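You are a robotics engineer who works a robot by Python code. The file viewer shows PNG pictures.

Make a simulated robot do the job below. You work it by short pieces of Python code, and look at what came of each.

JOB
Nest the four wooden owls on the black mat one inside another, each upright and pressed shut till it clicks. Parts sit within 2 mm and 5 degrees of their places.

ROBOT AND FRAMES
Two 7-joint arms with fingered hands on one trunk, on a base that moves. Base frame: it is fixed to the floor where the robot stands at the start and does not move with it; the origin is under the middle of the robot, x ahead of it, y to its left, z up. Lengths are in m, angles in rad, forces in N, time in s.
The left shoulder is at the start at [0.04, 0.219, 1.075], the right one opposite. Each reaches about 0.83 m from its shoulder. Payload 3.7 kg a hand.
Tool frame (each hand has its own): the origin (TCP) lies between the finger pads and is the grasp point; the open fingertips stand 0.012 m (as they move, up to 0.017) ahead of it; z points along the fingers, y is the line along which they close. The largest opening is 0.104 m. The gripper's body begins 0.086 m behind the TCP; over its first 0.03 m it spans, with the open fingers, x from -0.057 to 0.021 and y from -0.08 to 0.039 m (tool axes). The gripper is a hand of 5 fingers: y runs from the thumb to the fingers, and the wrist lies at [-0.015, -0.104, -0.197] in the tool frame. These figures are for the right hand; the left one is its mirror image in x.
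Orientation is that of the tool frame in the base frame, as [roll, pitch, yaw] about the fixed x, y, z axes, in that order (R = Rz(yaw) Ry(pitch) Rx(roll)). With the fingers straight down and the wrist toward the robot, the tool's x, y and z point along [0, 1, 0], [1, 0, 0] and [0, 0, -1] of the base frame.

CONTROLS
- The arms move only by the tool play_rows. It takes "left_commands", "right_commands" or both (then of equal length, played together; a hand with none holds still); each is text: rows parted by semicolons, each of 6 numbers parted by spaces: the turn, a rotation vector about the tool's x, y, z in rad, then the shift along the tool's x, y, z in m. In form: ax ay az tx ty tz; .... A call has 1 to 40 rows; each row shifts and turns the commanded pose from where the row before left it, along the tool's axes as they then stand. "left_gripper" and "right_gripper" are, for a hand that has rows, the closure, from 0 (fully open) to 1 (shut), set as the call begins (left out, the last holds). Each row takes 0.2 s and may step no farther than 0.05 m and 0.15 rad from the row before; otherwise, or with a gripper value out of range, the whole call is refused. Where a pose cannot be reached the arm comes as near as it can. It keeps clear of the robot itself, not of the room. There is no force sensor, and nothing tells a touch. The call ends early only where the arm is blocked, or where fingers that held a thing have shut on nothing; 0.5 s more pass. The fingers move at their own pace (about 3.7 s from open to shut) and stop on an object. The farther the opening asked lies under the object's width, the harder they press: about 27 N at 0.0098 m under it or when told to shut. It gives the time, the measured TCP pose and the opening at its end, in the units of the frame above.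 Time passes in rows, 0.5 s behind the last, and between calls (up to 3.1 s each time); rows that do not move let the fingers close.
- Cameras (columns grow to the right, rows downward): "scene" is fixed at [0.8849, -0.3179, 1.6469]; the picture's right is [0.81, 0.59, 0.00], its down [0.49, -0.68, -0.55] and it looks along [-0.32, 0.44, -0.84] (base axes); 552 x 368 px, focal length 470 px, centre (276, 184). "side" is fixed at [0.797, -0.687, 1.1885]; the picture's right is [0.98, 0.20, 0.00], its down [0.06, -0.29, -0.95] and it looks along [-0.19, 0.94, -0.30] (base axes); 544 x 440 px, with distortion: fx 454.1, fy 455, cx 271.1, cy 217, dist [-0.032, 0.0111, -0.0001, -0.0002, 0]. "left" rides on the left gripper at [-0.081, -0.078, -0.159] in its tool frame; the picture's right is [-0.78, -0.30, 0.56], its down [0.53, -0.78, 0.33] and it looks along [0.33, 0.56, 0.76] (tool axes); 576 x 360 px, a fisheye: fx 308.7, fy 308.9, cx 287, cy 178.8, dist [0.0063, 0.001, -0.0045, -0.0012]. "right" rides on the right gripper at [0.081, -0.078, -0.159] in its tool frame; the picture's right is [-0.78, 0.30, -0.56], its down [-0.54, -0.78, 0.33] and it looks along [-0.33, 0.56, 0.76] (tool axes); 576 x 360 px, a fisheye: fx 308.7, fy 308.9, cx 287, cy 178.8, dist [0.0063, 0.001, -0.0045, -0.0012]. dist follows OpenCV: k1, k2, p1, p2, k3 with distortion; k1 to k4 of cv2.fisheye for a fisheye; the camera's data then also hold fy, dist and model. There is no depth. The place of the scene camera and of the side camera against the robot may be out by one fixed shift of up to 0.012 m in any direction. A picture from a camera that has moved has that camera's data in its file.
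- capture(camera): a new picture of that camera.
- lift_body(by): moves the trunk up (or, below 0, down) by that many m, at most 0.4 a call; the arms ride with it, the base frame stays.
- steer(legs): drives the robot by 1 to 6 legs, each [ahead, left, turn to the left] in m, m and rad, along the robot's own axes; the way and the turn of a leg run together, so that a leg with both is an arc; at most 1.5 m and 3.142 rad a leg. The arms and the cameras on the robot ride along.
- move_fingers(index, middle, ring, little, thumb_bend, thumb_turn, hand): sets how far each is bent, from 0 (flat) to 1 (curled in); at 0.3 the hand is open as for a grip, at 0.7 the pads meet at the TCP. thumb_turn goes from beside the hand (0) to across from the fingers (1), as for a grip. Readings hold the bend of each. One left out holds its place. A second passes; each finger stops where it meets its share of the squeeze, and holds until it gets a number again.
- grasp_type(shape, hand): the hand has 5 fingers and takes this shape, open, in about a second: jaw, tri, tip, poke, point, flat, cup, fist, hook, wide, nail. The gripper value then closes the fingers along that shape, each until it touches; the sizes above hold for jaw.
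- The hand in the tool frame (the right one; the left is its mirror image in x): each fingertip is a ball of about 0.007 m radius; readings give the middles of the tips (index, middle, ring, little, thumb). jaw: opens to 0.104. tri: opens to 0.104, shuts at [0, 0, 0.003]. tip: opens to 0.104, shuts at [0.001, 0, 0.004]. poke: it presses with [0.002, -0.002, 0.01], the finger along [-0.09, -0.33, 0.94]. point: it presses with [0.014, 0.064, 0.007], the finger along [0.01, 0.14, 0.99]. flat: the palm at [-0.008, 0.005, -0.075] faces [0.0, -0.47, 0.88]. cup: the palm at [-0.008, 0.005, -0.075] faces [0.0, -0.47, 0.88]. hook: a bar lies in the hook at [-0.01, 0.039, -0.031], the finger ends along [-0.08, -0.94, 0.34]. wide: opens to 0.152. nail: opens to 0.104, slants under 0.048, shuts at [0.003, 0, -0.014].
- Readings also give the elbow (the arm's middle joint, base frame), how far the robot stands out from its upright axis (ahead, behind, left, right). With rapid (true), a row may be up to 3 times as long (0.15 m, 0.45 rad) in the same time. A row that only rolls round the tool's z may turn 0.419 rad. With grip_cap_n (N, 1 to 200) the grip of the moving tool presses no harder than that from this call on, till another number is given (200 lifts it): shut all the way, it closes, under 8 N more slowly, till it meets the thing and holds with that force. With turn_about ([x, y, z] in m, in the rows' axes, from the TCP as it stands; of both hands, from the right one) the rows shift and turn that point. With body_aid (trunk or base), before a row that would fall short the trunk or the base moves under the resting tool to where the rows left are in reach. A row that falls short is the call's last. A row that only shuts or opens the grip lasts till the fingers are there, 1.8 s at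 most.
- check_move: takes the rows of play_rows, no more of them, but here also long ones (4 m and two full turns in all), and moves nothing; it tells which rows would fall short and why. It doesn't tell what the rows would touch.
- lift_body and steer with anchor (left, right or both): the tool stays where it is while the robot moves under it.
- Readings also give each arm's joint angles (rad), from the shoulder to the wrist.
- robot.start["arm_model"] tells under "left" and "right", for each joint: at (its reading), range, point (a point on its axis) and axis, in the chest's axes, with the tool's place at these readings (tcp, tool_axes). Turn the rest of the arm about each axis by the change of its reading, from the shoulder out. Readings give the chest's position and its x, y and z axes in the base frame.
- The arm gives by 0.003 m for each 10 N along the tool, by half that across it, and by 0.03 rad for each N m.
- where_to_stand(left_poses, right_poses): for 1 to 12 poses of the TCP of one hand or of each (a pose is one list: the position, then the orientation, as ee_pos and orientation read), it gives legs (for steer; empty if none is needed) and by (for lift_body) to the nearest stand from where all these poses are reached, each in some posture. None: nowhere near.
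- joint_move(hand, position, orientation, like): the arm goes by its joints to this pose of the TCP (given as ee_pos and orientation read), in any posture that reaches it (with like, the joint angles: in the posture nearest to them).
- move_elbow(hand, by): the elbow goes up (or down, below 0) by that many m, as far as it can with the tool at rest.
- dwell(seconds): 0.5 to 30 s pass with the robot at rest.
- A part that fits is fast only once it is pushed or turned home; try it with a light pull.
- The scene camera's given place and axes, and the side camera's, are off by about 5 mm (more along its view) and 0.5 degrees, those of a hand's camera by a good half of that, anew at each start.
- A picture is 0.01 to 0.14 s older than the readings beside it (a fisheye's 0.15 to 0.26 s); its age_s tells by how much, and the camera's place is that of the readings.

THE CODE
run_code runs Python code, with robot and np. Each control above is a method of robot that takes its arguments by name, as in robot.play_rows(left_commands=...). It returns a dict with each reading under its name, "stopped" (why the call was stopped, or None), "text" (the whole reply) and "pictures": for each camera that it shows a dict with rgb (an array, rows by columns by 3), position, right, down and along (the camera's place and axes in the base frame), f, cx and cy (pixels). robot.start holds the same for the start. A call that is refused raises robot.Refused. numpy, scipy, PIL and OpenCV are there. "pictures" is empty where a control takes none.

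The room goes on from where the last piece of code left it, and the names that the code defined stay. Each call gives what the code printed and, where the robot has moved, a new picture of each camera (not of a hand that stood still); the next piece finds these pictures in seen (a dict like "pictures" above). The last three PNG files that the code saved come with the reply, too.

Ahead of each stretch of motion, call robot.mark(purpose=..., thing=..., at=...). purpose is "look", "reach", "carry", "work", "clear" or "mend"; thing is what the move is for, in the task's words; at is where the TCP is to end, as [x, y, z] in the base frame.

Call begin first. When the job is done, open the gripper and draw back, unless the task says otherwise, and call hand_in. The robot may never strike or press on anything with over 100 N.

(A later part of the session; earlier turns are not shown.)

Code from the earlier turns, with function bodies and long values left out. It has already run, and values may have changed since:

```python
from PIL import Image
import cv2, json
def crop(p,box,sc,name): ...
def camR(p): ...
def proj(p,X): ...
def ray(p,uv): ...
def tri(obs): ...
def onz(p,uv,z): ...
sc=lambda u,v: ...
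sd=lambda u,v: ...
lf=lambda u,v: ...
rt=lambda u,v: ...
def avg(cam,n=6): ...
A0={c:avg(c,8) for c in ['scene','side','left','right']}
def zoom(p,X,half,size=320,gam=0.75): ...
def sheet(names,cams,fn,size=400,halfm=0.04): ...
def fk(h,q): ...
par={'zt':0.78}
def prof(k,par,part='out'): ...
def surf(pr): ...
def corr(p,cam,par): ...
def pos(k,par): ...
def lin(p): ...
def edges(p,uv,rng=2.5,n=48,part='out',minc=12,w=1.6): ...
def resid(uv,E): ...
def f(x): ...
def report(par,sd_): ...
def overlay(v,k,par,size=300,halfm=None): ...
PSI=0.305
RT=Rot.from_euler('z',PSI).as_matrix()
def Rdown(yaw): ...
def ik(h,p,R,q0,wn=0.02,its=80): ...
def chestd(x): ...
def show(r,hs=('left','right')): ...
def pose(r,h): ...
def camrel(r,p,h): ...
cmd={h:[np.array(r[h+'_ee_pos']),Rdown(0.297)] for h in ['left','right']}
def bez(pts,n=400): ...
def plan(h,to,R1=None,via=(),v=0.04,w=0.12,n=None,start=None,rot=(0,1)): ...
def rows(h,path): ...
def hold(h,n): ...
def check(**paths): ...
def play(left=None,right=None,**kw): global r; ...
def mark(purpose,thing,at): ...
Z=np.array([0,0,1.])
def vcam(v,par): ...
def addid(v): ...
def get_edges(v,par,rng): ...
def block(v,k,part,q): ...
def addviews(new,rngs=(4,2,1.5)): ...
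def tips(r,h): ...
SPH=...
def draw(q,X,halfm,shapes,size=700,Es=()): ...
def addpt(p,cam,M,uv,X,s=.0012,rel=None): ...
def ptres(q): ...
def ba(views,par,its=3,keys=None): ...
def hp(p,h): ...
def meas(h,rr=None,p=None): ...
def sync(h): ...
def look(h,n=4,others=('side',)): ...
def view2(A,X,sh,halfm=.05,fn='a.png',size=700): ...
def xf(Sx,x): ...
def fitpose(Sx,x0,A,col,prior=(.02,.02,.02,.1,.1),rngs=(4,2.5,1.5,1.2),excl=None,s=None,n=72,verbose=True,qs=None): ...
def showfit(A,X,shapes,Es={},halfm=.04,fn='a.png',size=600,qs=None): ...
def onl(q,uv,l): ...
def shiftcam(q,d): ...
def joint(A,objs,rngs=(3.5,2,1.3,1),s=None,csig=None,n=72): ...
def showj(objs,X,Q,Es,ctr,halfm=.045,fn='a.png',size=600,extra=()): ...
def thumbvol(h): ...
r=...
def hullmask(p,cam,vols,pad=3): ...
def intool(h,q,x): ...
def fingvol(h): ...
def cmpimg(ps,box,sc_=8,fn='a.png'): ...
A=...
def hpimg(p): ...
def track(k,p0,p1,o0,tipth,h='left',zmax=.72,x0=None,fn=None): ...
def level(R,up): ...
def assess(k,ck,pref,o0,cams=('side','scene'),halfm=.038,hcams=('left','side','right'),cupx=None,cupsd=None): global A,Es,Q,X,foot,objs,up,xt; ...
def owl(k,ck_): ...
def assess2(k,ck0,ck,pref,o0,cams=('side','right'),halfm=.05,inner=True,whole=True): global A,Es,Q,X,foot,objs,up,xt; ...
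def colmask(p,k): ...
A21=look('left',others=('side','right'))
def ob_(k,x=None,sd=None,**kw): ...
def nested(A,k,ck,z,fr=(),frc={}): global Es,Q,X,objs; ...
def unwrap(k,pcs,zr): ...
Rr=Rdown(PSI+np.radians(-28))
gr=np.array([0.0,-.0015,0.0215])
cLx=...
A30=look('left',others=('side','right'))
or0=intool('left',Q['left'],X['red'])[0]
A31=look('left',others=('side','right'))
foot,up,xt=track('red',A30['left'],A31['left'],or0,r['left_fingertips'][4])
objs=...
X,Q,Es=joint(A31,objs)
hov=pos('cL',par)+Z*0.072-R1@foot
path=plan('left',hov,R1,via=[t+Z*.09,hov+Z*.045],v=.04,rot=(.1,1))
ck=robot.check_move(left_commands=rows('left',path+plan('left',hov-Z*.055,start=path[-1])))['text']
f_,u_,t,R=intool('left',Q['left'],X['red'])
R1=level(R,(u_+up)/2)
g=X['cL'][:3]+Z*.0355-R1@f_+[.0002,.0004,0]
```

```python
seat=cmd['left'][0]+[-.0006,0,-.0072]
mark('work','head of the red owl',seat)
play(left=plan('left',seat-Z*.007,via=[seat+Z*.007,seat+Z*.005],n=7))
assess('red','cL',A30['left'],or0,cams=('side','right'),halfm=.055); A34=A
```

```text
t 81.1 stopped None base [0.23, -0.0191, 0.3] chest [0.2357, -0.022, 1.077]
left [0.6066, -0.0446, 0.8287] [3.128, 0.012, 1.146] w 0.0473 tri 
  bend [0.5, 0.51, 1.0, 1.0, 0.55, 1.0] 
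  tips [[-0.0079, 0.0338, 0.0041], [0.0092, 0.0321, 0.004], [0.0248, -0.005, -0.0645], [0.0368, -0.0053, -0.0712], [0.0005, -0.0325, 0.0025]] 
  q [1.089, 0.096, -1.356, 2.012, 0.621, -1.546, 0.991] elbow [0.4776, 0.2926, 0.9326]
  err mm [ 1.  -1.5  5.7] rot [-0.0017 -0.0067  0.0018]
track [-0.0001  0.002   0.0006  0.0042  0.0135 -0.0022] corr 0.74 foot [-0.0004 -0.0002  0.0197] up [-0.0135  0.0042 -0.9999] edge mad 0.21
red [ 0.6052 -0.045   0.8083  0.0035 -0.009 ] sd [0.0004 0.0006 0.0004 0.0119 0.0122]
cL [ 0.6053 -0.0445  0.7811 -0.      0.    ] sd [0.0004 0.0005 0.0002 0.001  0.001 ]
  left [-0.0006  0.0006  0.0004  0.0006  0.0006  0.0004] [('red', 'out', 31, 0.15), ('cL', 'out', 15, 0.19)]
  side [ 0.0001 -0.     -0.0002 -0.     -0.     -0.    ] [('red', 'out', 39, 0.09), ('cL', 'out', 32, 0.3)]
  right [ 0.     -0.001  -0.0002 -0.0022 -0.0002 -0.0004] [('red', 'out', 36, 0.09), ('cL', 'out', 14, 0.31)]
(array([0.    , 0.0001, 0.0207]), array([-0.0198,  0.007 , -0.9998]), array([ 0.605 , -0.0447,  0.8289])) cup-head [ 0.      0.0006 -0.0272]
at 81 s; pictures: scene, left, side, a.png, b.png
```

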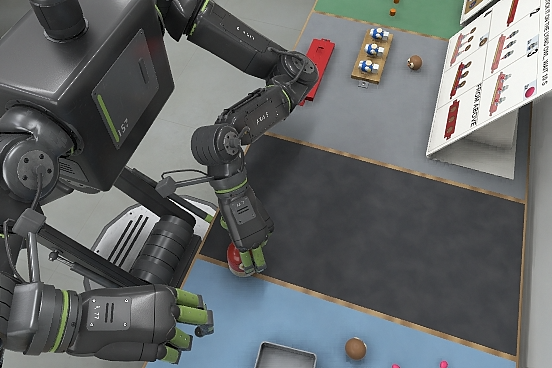

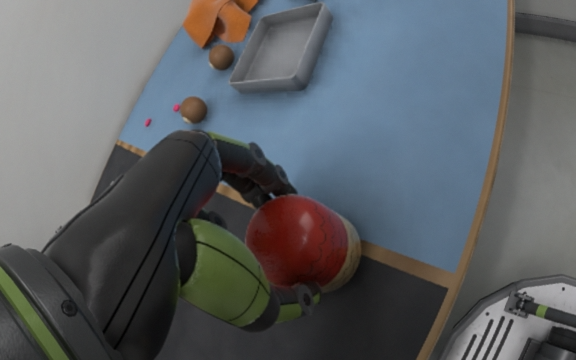

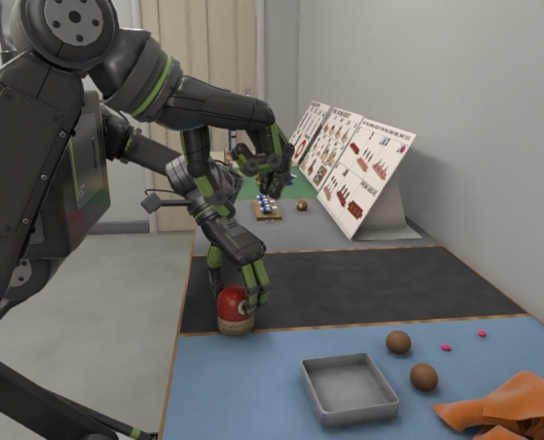

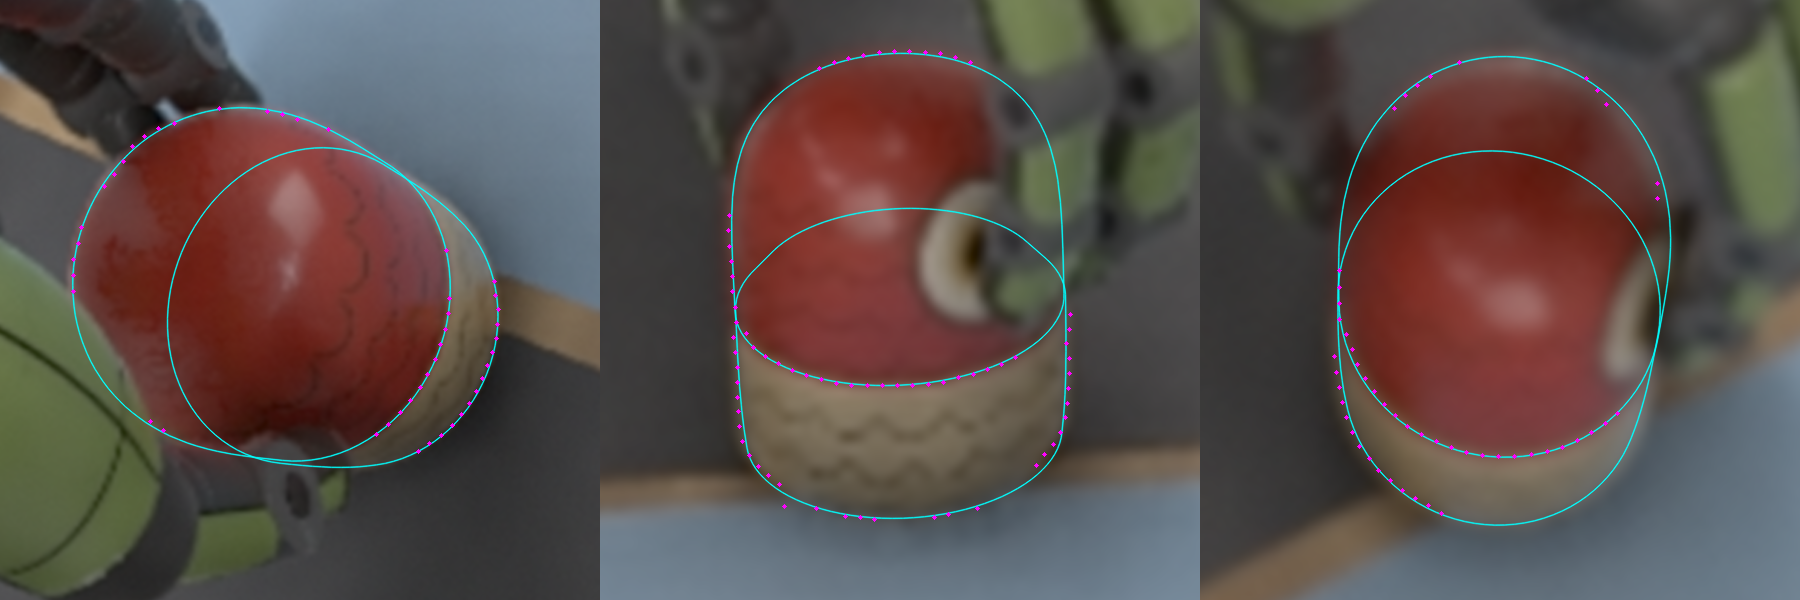

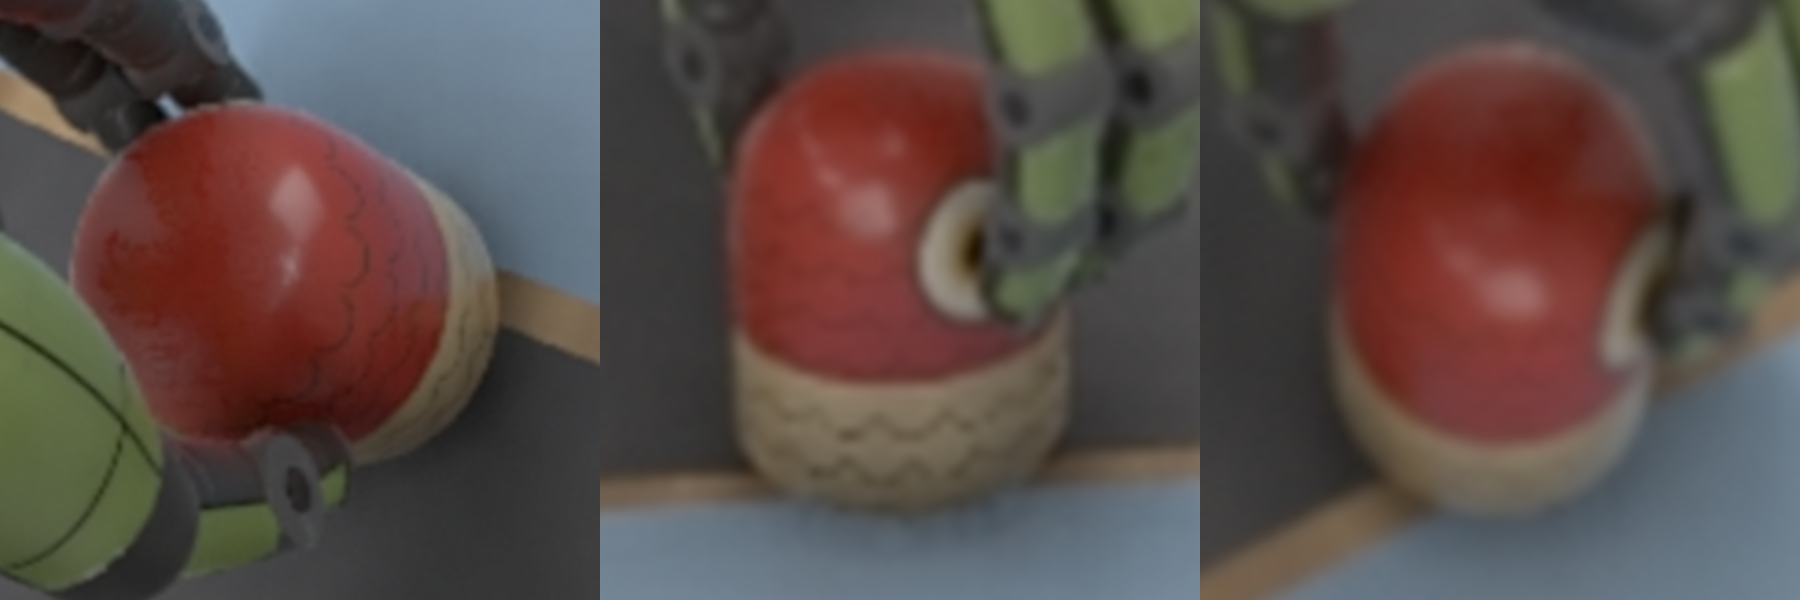

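```python
mark('work','red owl',seat+Z*.008)
play(left=plan('left',seat+Z*.008,n=4))
cx=np.r_[X['cL'][:3]+Z*.007,0,0]
assess('red','cL',A30['left'],or0,cams=('side','right'),halfm=.055,cupx=cx,cupsd=[.002,.002,.003,.02,.02]); A35=A
q=corr(A21['left'],'left',par); print('mat edge',[RT.T@onz(q,uv,par['zt']) for uv in [(300,99),(380,131),(500,186),(570,227)]],RT.T@X['cL'][:3])
```

```text
t 82.2 stopped None base [0.23, -0.0191, 0.298] chest [0.2378, -0.0223, 1.0787]
left [0.6056, -0.0431, 0.8357] [3.132, 0.011, 1.145] w 0.0473 tri 
  bend [0.5, 0.51, 1.0, 1.0, 0.55, 1.0] 
  tips [[-0.0079, 0.0338, 0.0041], [0.0092, 0.0321, 0.004], [0.0248, -0.005, -0.0645], [0.0368, -0.0053, -0.0712], [0.0005, -0.0325, 0.0025]] 
  q [1.103, 0.094, -1.339, 2.019, 0.644, -1.566, 0.988] elbow [0.4811, 0.2956, 0.9389]
  err mm [-0.   0.  -2.3] rot [ 0.0009 -0.0035  0.0007]
track [-0.0003  0.0014  0.0004  0.0053  0.012  -0.0071] corr 0.86 foot [-0.0006 -0.0008  0.0195] up [-0.012   0.0054 -0.9999] edge mad 0.28
red [ 0.6053 -0.0435  0.8153  0.0076 -0.0053] sd [0.0005 0.0007 0.0005 0.0118 0.0122]
cL [ 0.6051 -0.0433  0.7888  0.0051  0.0116] sd [0.0005 0.0007 0.0007 0.0176 0.016 ]
  left [-0.0012 -0.0001  0.0002 -0.0003  0.0011  0.0002] [('red', 'out', 22, 0.11), ('cL', 'out', 15, 0.11)]
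  side [ 0.0001  0.0001 -0.0001 -0.     -0.     -0.    ] [('red', 'out', 39, 0.07), ('cL', 'out', 41, 0.2)]
  right [ 0.0007 -0.0004  0.0006  0.     -0.0017 -0.001 ] [('red', 'out', 40, 0.23), ('cL', 'out', 17, 0.15)]
(array([-0.0004, -0.0004,  0.0201]), array([-0.0222,  0.0071, -0.9997]), array([ 0.6058, -0.043 ,  0.8354])) cup-head [-0.0003  0.0002 -0.0265]
mat edge [array([ 0.6948, -0.2347,  0.781 ]), array([ 0.613 , -0.2332,  0.781 ]), array([ 0.5264, -0.2325,  0.781 ]), array([ 0.4787, -0.2306,  0.781 ])] [ 0.5641 -0.223   0.7888]
at 82 s; pictures: scene, left, side, a.png, b.png
```

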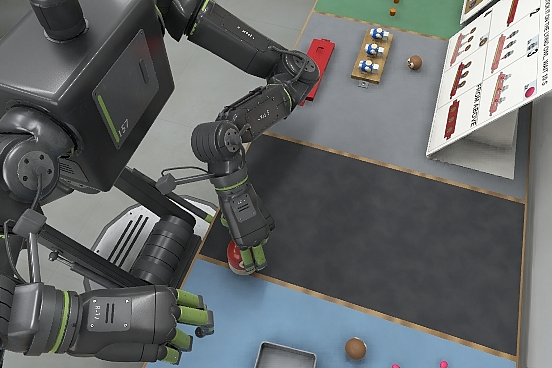

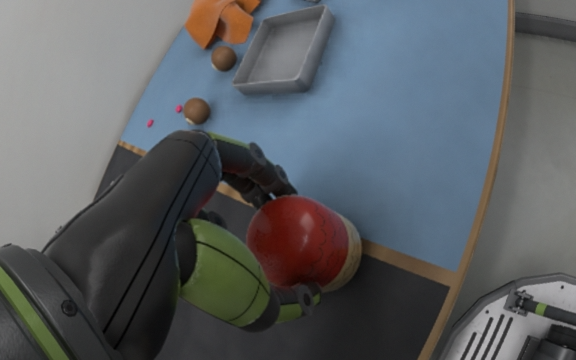

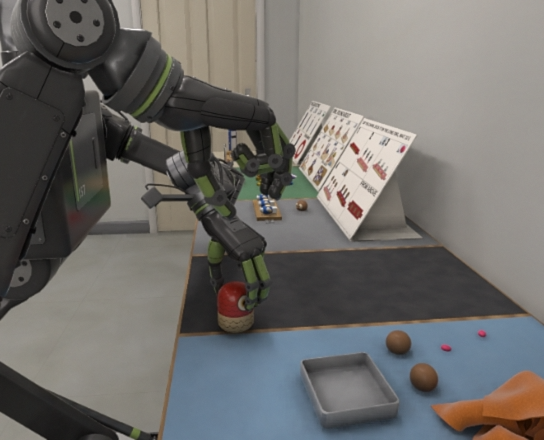

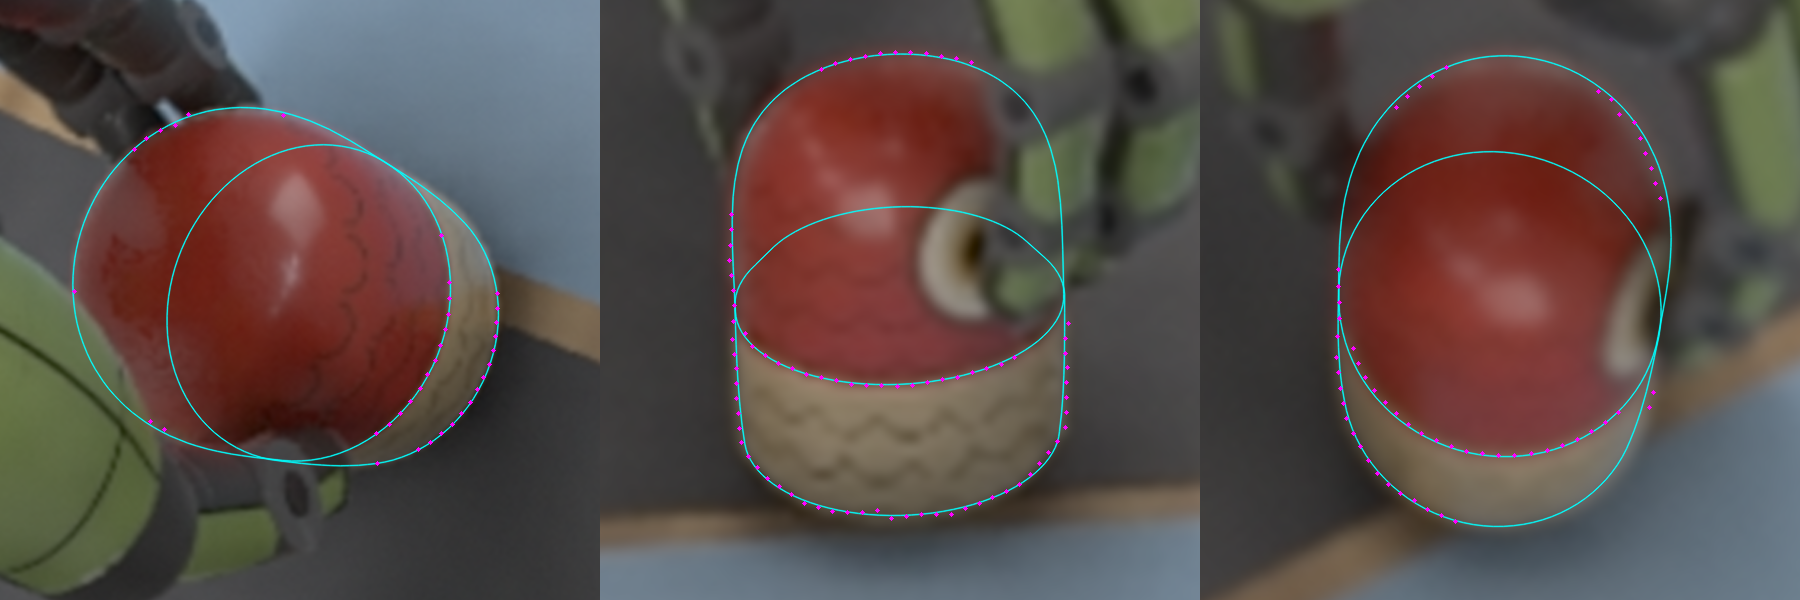

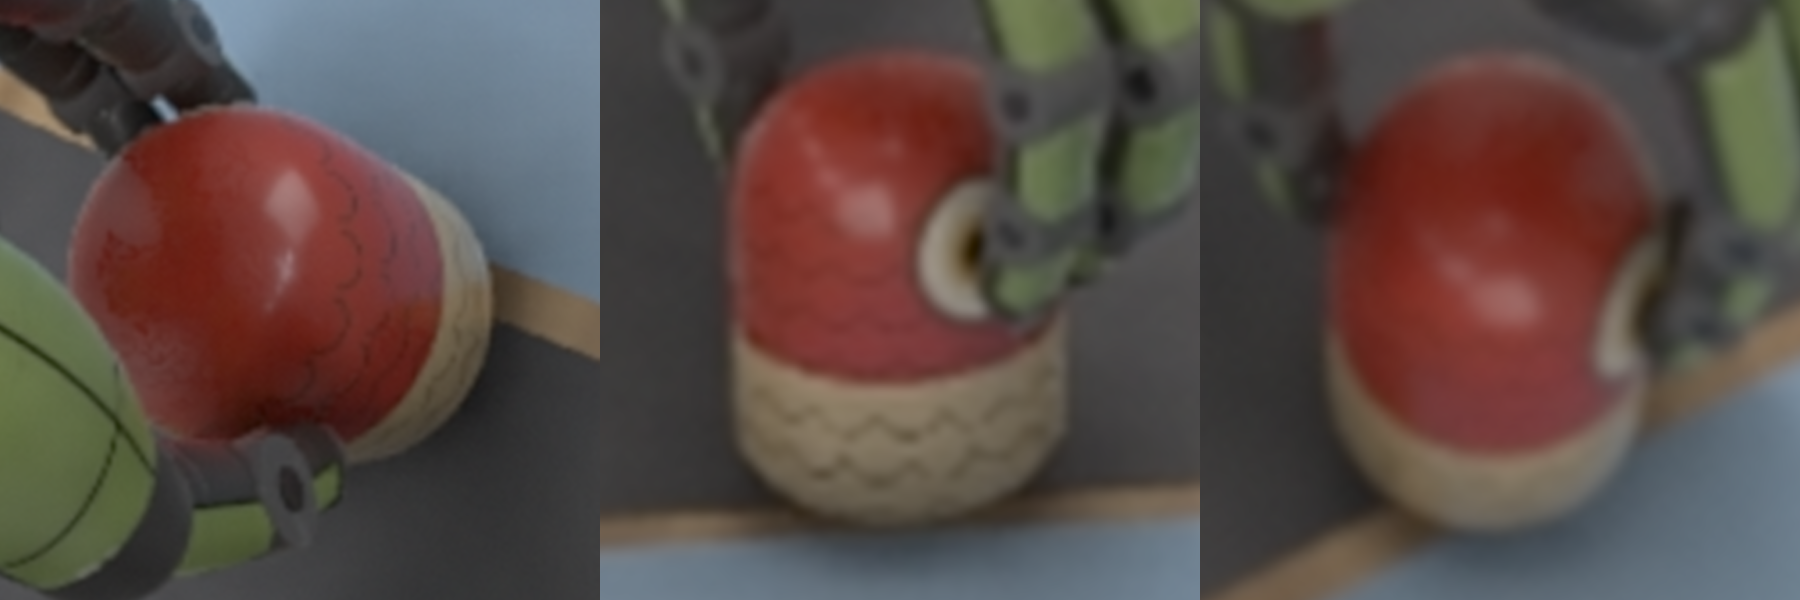

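```python
g=seat+RT@[0,.022,-.0004]
mark('carry','nested owls',g)
play(left=plan('left',g,via=[g+Z*.009,g+Z*.008],n=6))
cx=np.r_[X['cL'][:3]+RT@[0,.022,-.0075],0,0]
assess('red','cL',A30['left'],or0,cams=('side','right'),halfm=.055,cupx=cx,cupsd=[.002,.002,.003,.02,.02]); A36=A
```

```text
t 84.1 stopped None base [0.23, -0.0191, 0.298] chest [0.2377, -0.0222, 1.0787]
left [0.5995, -0.0233, 0.8286] [3.134, 0.011, 1.145] w 0.0473 tri 
  bend [0.5, 0.51, 1.0, 1.0, 0.55, 1.0] 
  tips [[-0.0079, 0.0338, 0.0041], [0.0092, 0.0321, 0.004], [0.0248, -0.005, -0.0645], [0.0368, -0.0053, -0.0712], [0.0005, -0.0325, 0.0025]] 
  q [1.08, 0.162, -1.339, 2.077, 0.637, -1.552, 0.977] elbow [0.4684, 0.3118, 0.9324]
  err mm [ 0.5 -1.2 -1. ] rot [ 0.0017 -0.0016  0.0007]
track [-0.0004  0.0015  0.0002  0.0059  0.0134 -0.0042] corr 0.80 foot [-0.0007 -0.0008  0.0193] up [-0.0134  0.0059 -0.9999] edge mad 0.19
red [ 0.5989 -0.0237  0.809   0.0068 -0.0066] sd [0.0005 0.0007 0.0005 0.0118 0.0121]
cL [ 0.5988 -0.0244  0.7835 -0.0051  0.0027] sd [0.0005 0.0007 0.0007 0.0164 0.016 ]
  left [-0.001   0.0002 -0.0005 -0.      0.0011  0.0002] [('red', 'out', 23, 0.1), ('cL', 'out', 21, 0.2)]
  side [ 0.0001  0.0002  0.0002  0.     -0.     -0.    ] [('red', 'out', 41, 0.08), ('cL', 'out', 41, 0.13)]
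  right [ 0.0005 -0.0006 -0.0001 -0.001  -0.0009 -0.0008] [('red', 'out', 40, 0.18), ('cL', 'out', 33, 0.16)]
(array([-0.0005, -0.0006,  0.0195]), array([-0.0222,  0.0083, -0.9997]), array([ 0.5996, -0.0231,  0.8285])) cup-head [-0.0002 -0.0007 -0.0255]
at 84 s; pictures: scene, left, side, a.png, b.png
```

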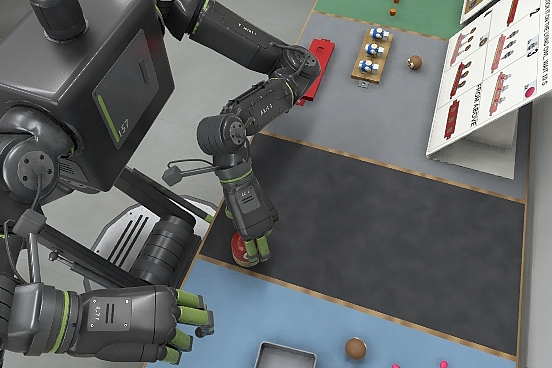

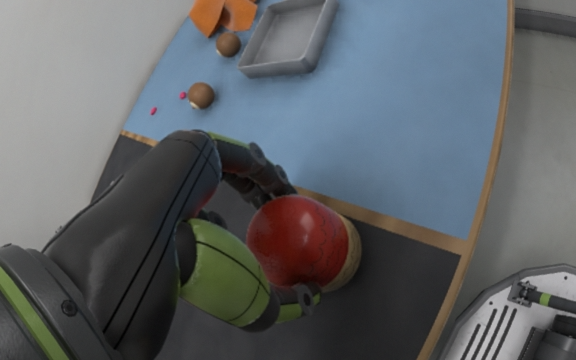

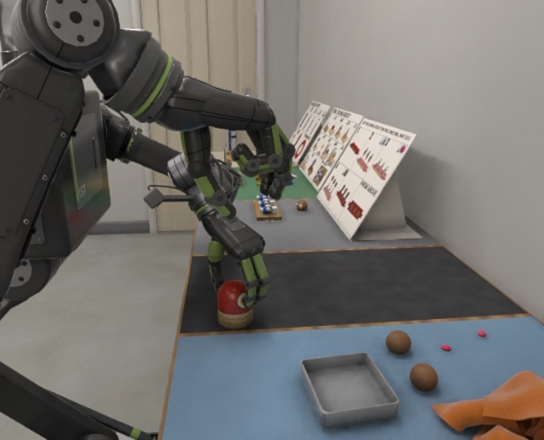

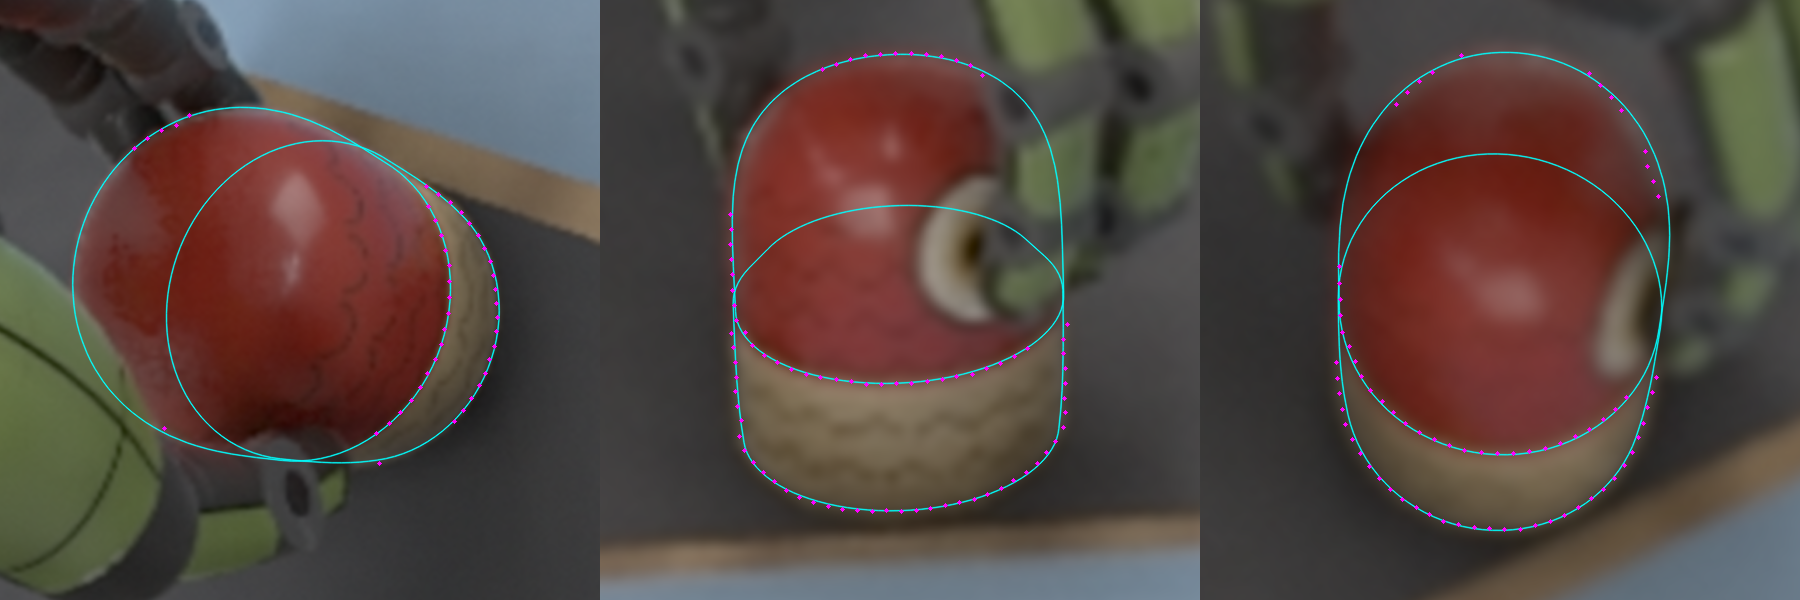

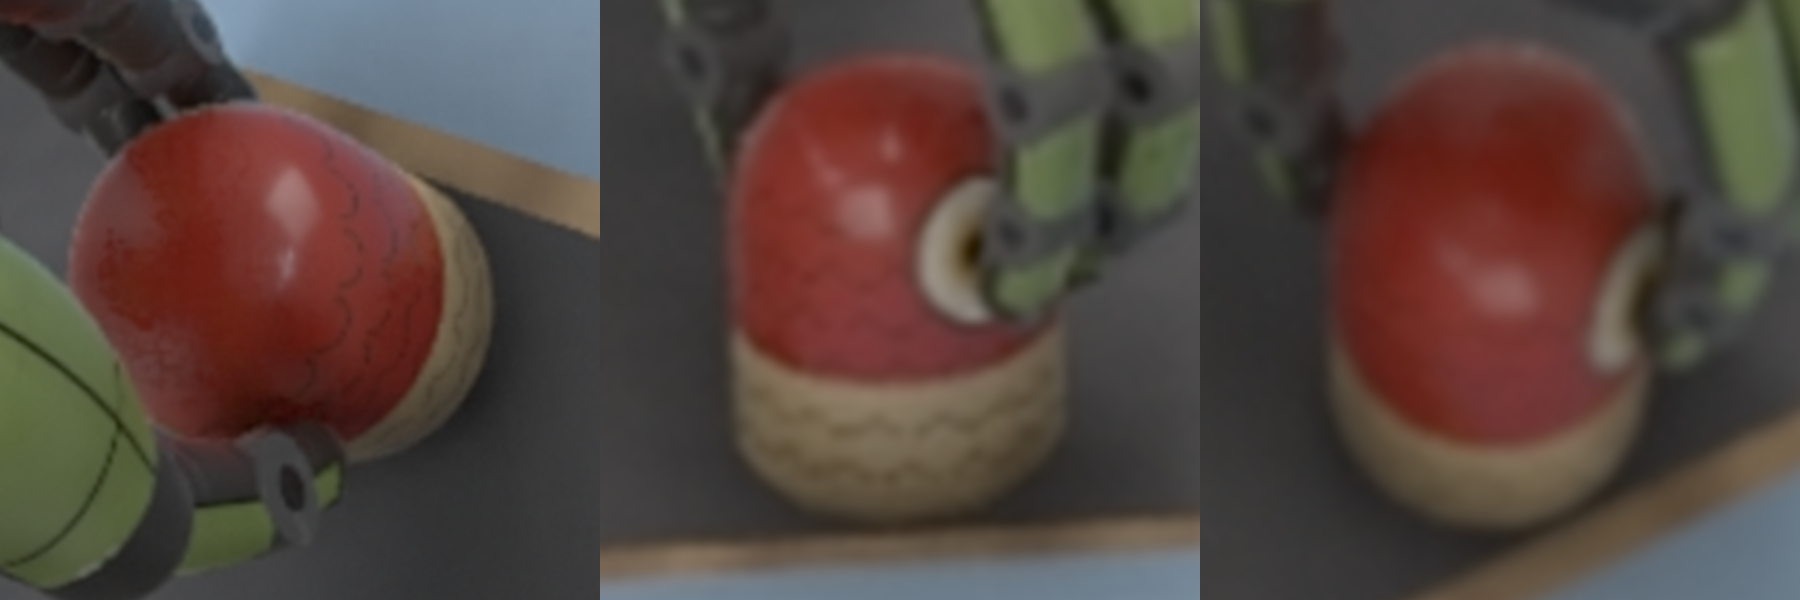

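```python
c0=cmd['left'][0]-Z*.0008; R0=cmd['left'][1]
end=RT@np.array([0.60,-0.02,0.98])
path=[(c0,R0)]*5+plan('left',end,R0,via=[c0+Z*.07,c0+Z*.13],start=(c0,R0),v=.04)
ck=robot.check_move(left_commands=rows('left',path))['text']; print(ck)
if ck.startswith('every row'):
    mark('clear','nested owls',end)
    play(left=path[:5],left_gripper=0.2)
    if r['left_width']>0.068: play(left=path[5:],left_gripper=0.0)
    A37=look('left',others=('side','right','scene'))
    objs={'red':ob_('red',np.r_[X['red'][:3],0,0],[.003,.003,.003,.05,.05]),'cL':ob_('cL',np.r_[X['cL'][:2],par['zt'],0,0],[.003,.003,.0005,.02,.02],front=['red'])}
    objs['cL']['parts']=objs['cL']['parts'][:1]
    X,Q,Es=joint(A37,objs)
    ims=[draw(Q[c],X['red'][:3]+Z*.008,.055,[],500) for c in A37]
    Image.fromarray(np.vstack([np.hstack(ims[:2]),np.hstack(ims[2:])])).save('a.png')
    Image.fromarray(np.vstack([cv2.resize(A_['scene']['rgb'][:,180:],None,fx=2,fy=2,interpolation=cv2.INTER_CUBIC) for A_ in (A0,A37)])).save('b.png')
```

```text
every row is in reach
left fingertips at the last pose, as now bent (base frame): [[0.606, 0.139, 0.975], [0.612, 0.155, 0.975], [0.585, 0.186, 1.043], [0.589, 0.197, 1.049], [0.549, 0.174, 0.975]]
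t 86.1 stopped None base [0.23, -0.0191, 0.298] chest [0.2377, -0.0222, 1.0787]
left [0.5985, -0.0214, 0.8265] [3.132, 0.013, 1.145] w 0.0835 tri 
  bend [0.37, 0.38, 0.95, 0.96, 0.39, 0.99] 
  tips [[-0.0073, 0.0492, 0.0035], [0.0091, 0.049, 0.0037], [0.0257, -0.0072, -0.0549], [0.0355, -0.0069, -0.062], [0.0, -0.0494, 0.0026]] 
  q [1.077, 0.168, -1.34, 2.079, 0.634, -1.548, 0.977] elbow [0.473, 0.3162, 0.9331]
  err mm [-0.5  0.7 -2.3] rot [-0.0009 -0.0026  0.0007]
t 88.7 stopped None base [0.23, -0.0191, 0.298] chest [0.2367, -0.0202, 1.0796]
left [0.5798, 0.162, 0.9783] [3.134, 0.016, 1.143] w 0.103 tri 
  bend [0.31, 0.3, 0.95, 0.96, 0.33, 0.97] 
  tips [[-0.0073, 0.0574, 0.0031], [0.0084, 0.0591, 0.0041], [0.0257, -0.0072, -0.0549], [0.0355, -0.0069, -0.062], [-0.0009, -0.06, 0.0018]] 
  q [1.339, 0.712, -0.927, 2.267, 1.302, -1.567, 0.712] elbow [0.3887, 0.4606, 1.0337]
  err mm [ 1.5  0.9 -1.7] rot [-0.0028  0.0004 -0.0013]
red [ 0.5984 -0.023   0.8078 -0.0129 -0.0011] sd [0.0004 0.0005 0.0004 0.014  0.0137]
cL [ 0.5983 -0.0232  0.7817 -0.0143 -0.01  ] sd [0.0004 0.0005 0.0004 0.0157 0.0156]
  left [-0.0015 -0.0004  0.0002 -0.0007  0.002  -0.0012] [('red', 'out', 71, 0.13), ('cL', 'out', 26, 0.38)]
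  side [ 0.0002 -0.0002 -0.0003 -0.     -0.     -0.    ] [('red', 'out', 60, 0.16), ('cL', 'out', 40, 0.17)]
  right [ 0.0003 -0.0002 -0.0008 -0.0012 -0.0003 -0.0005] [('red', 'out', 57, 0.09), ('cL', 'out', 31, 0.08)]
  scene [ 0.0001  0.0003  0.      0.     -0.     -0.    ] [('red', 'out', 59, 0.11), ('cL', 'out', 34, 0.2)]
at 89 s; pictures: scene, left, side, a.png, b.png
```

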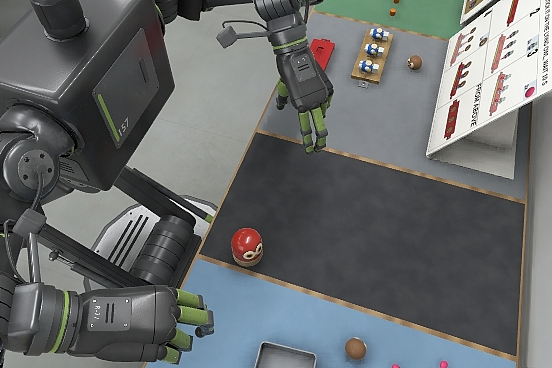

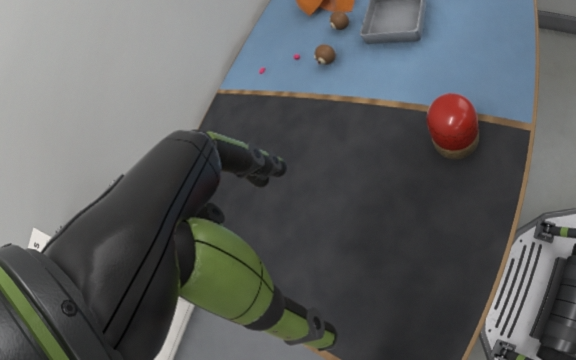

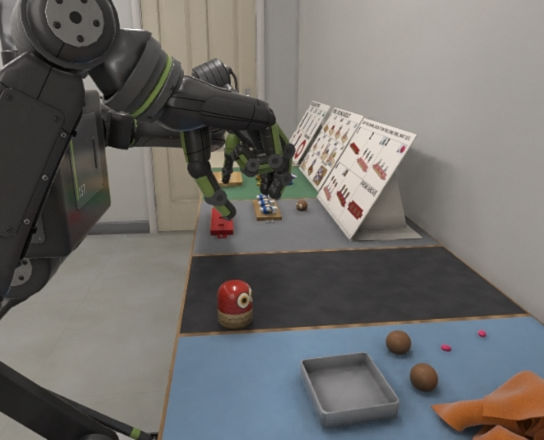

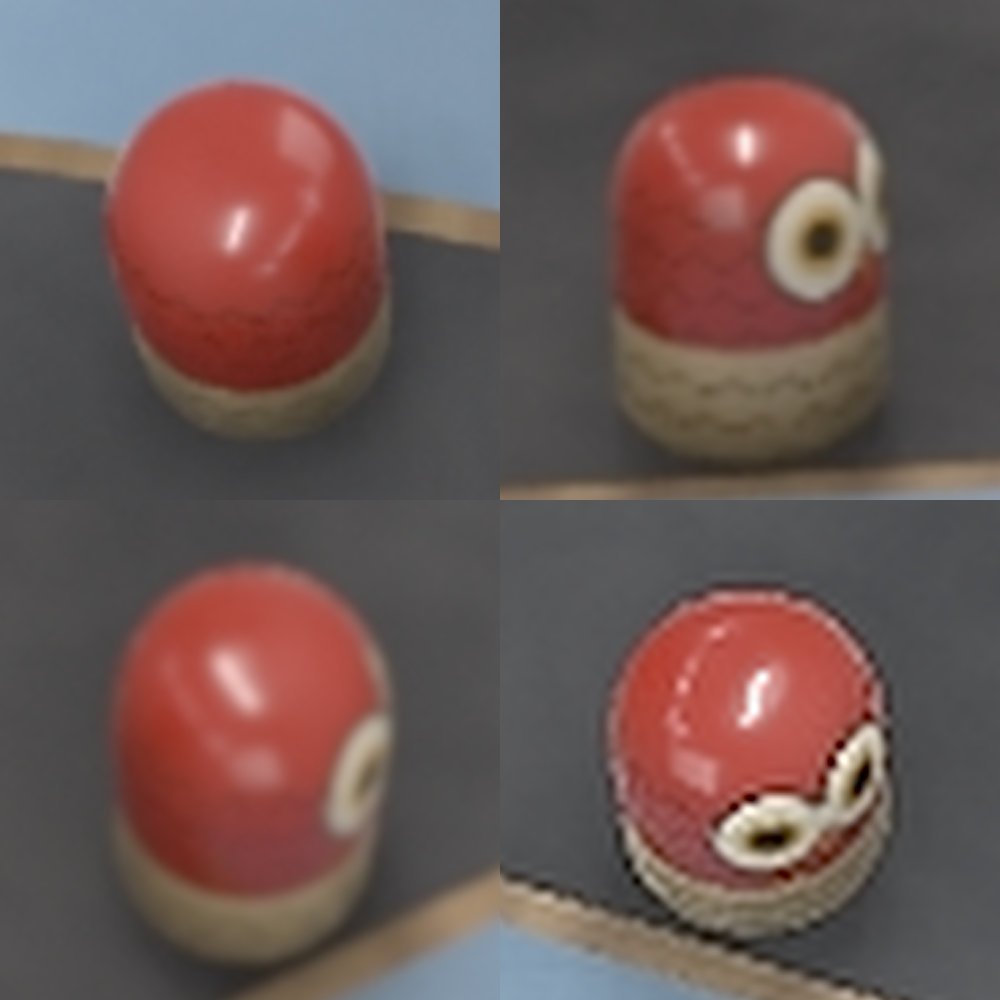

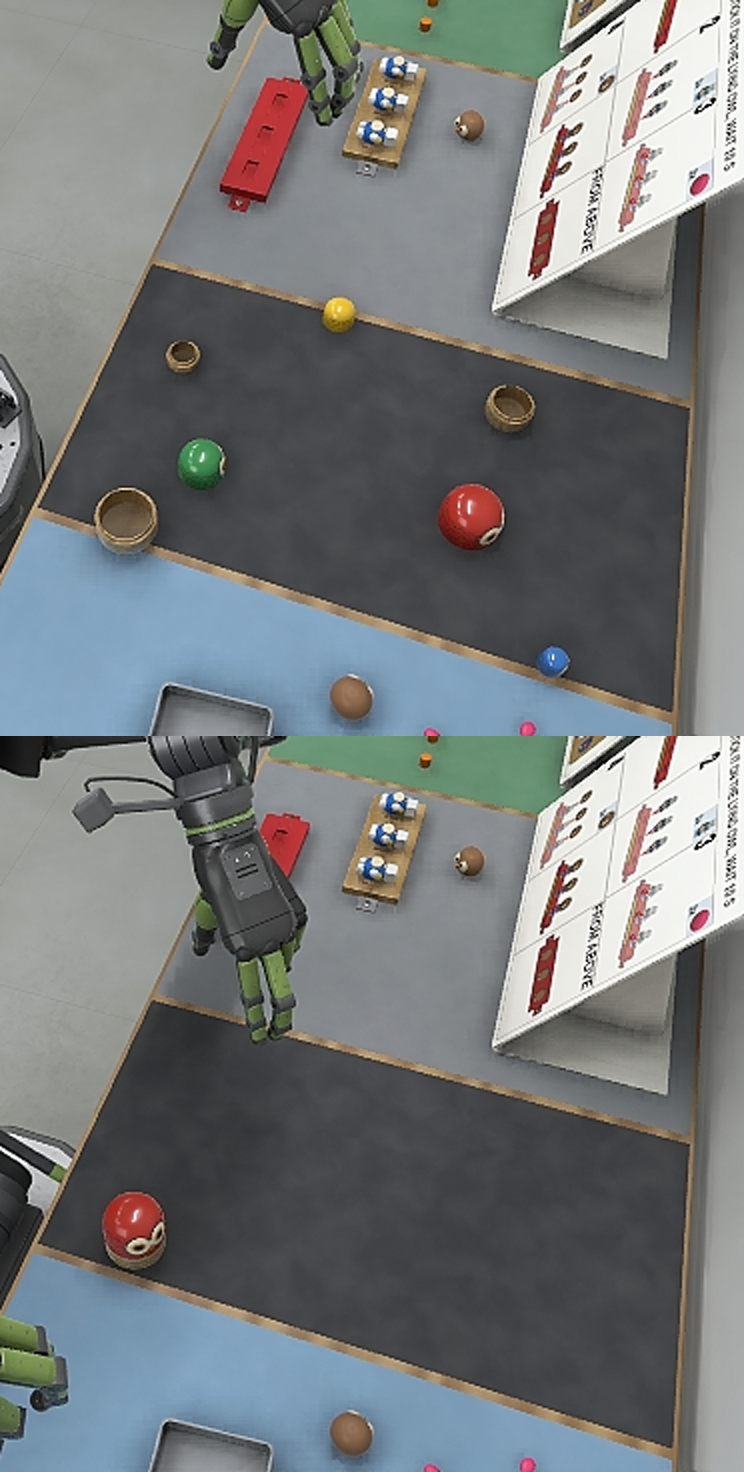

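Request:
hand_in()

```text
Handed in.
```

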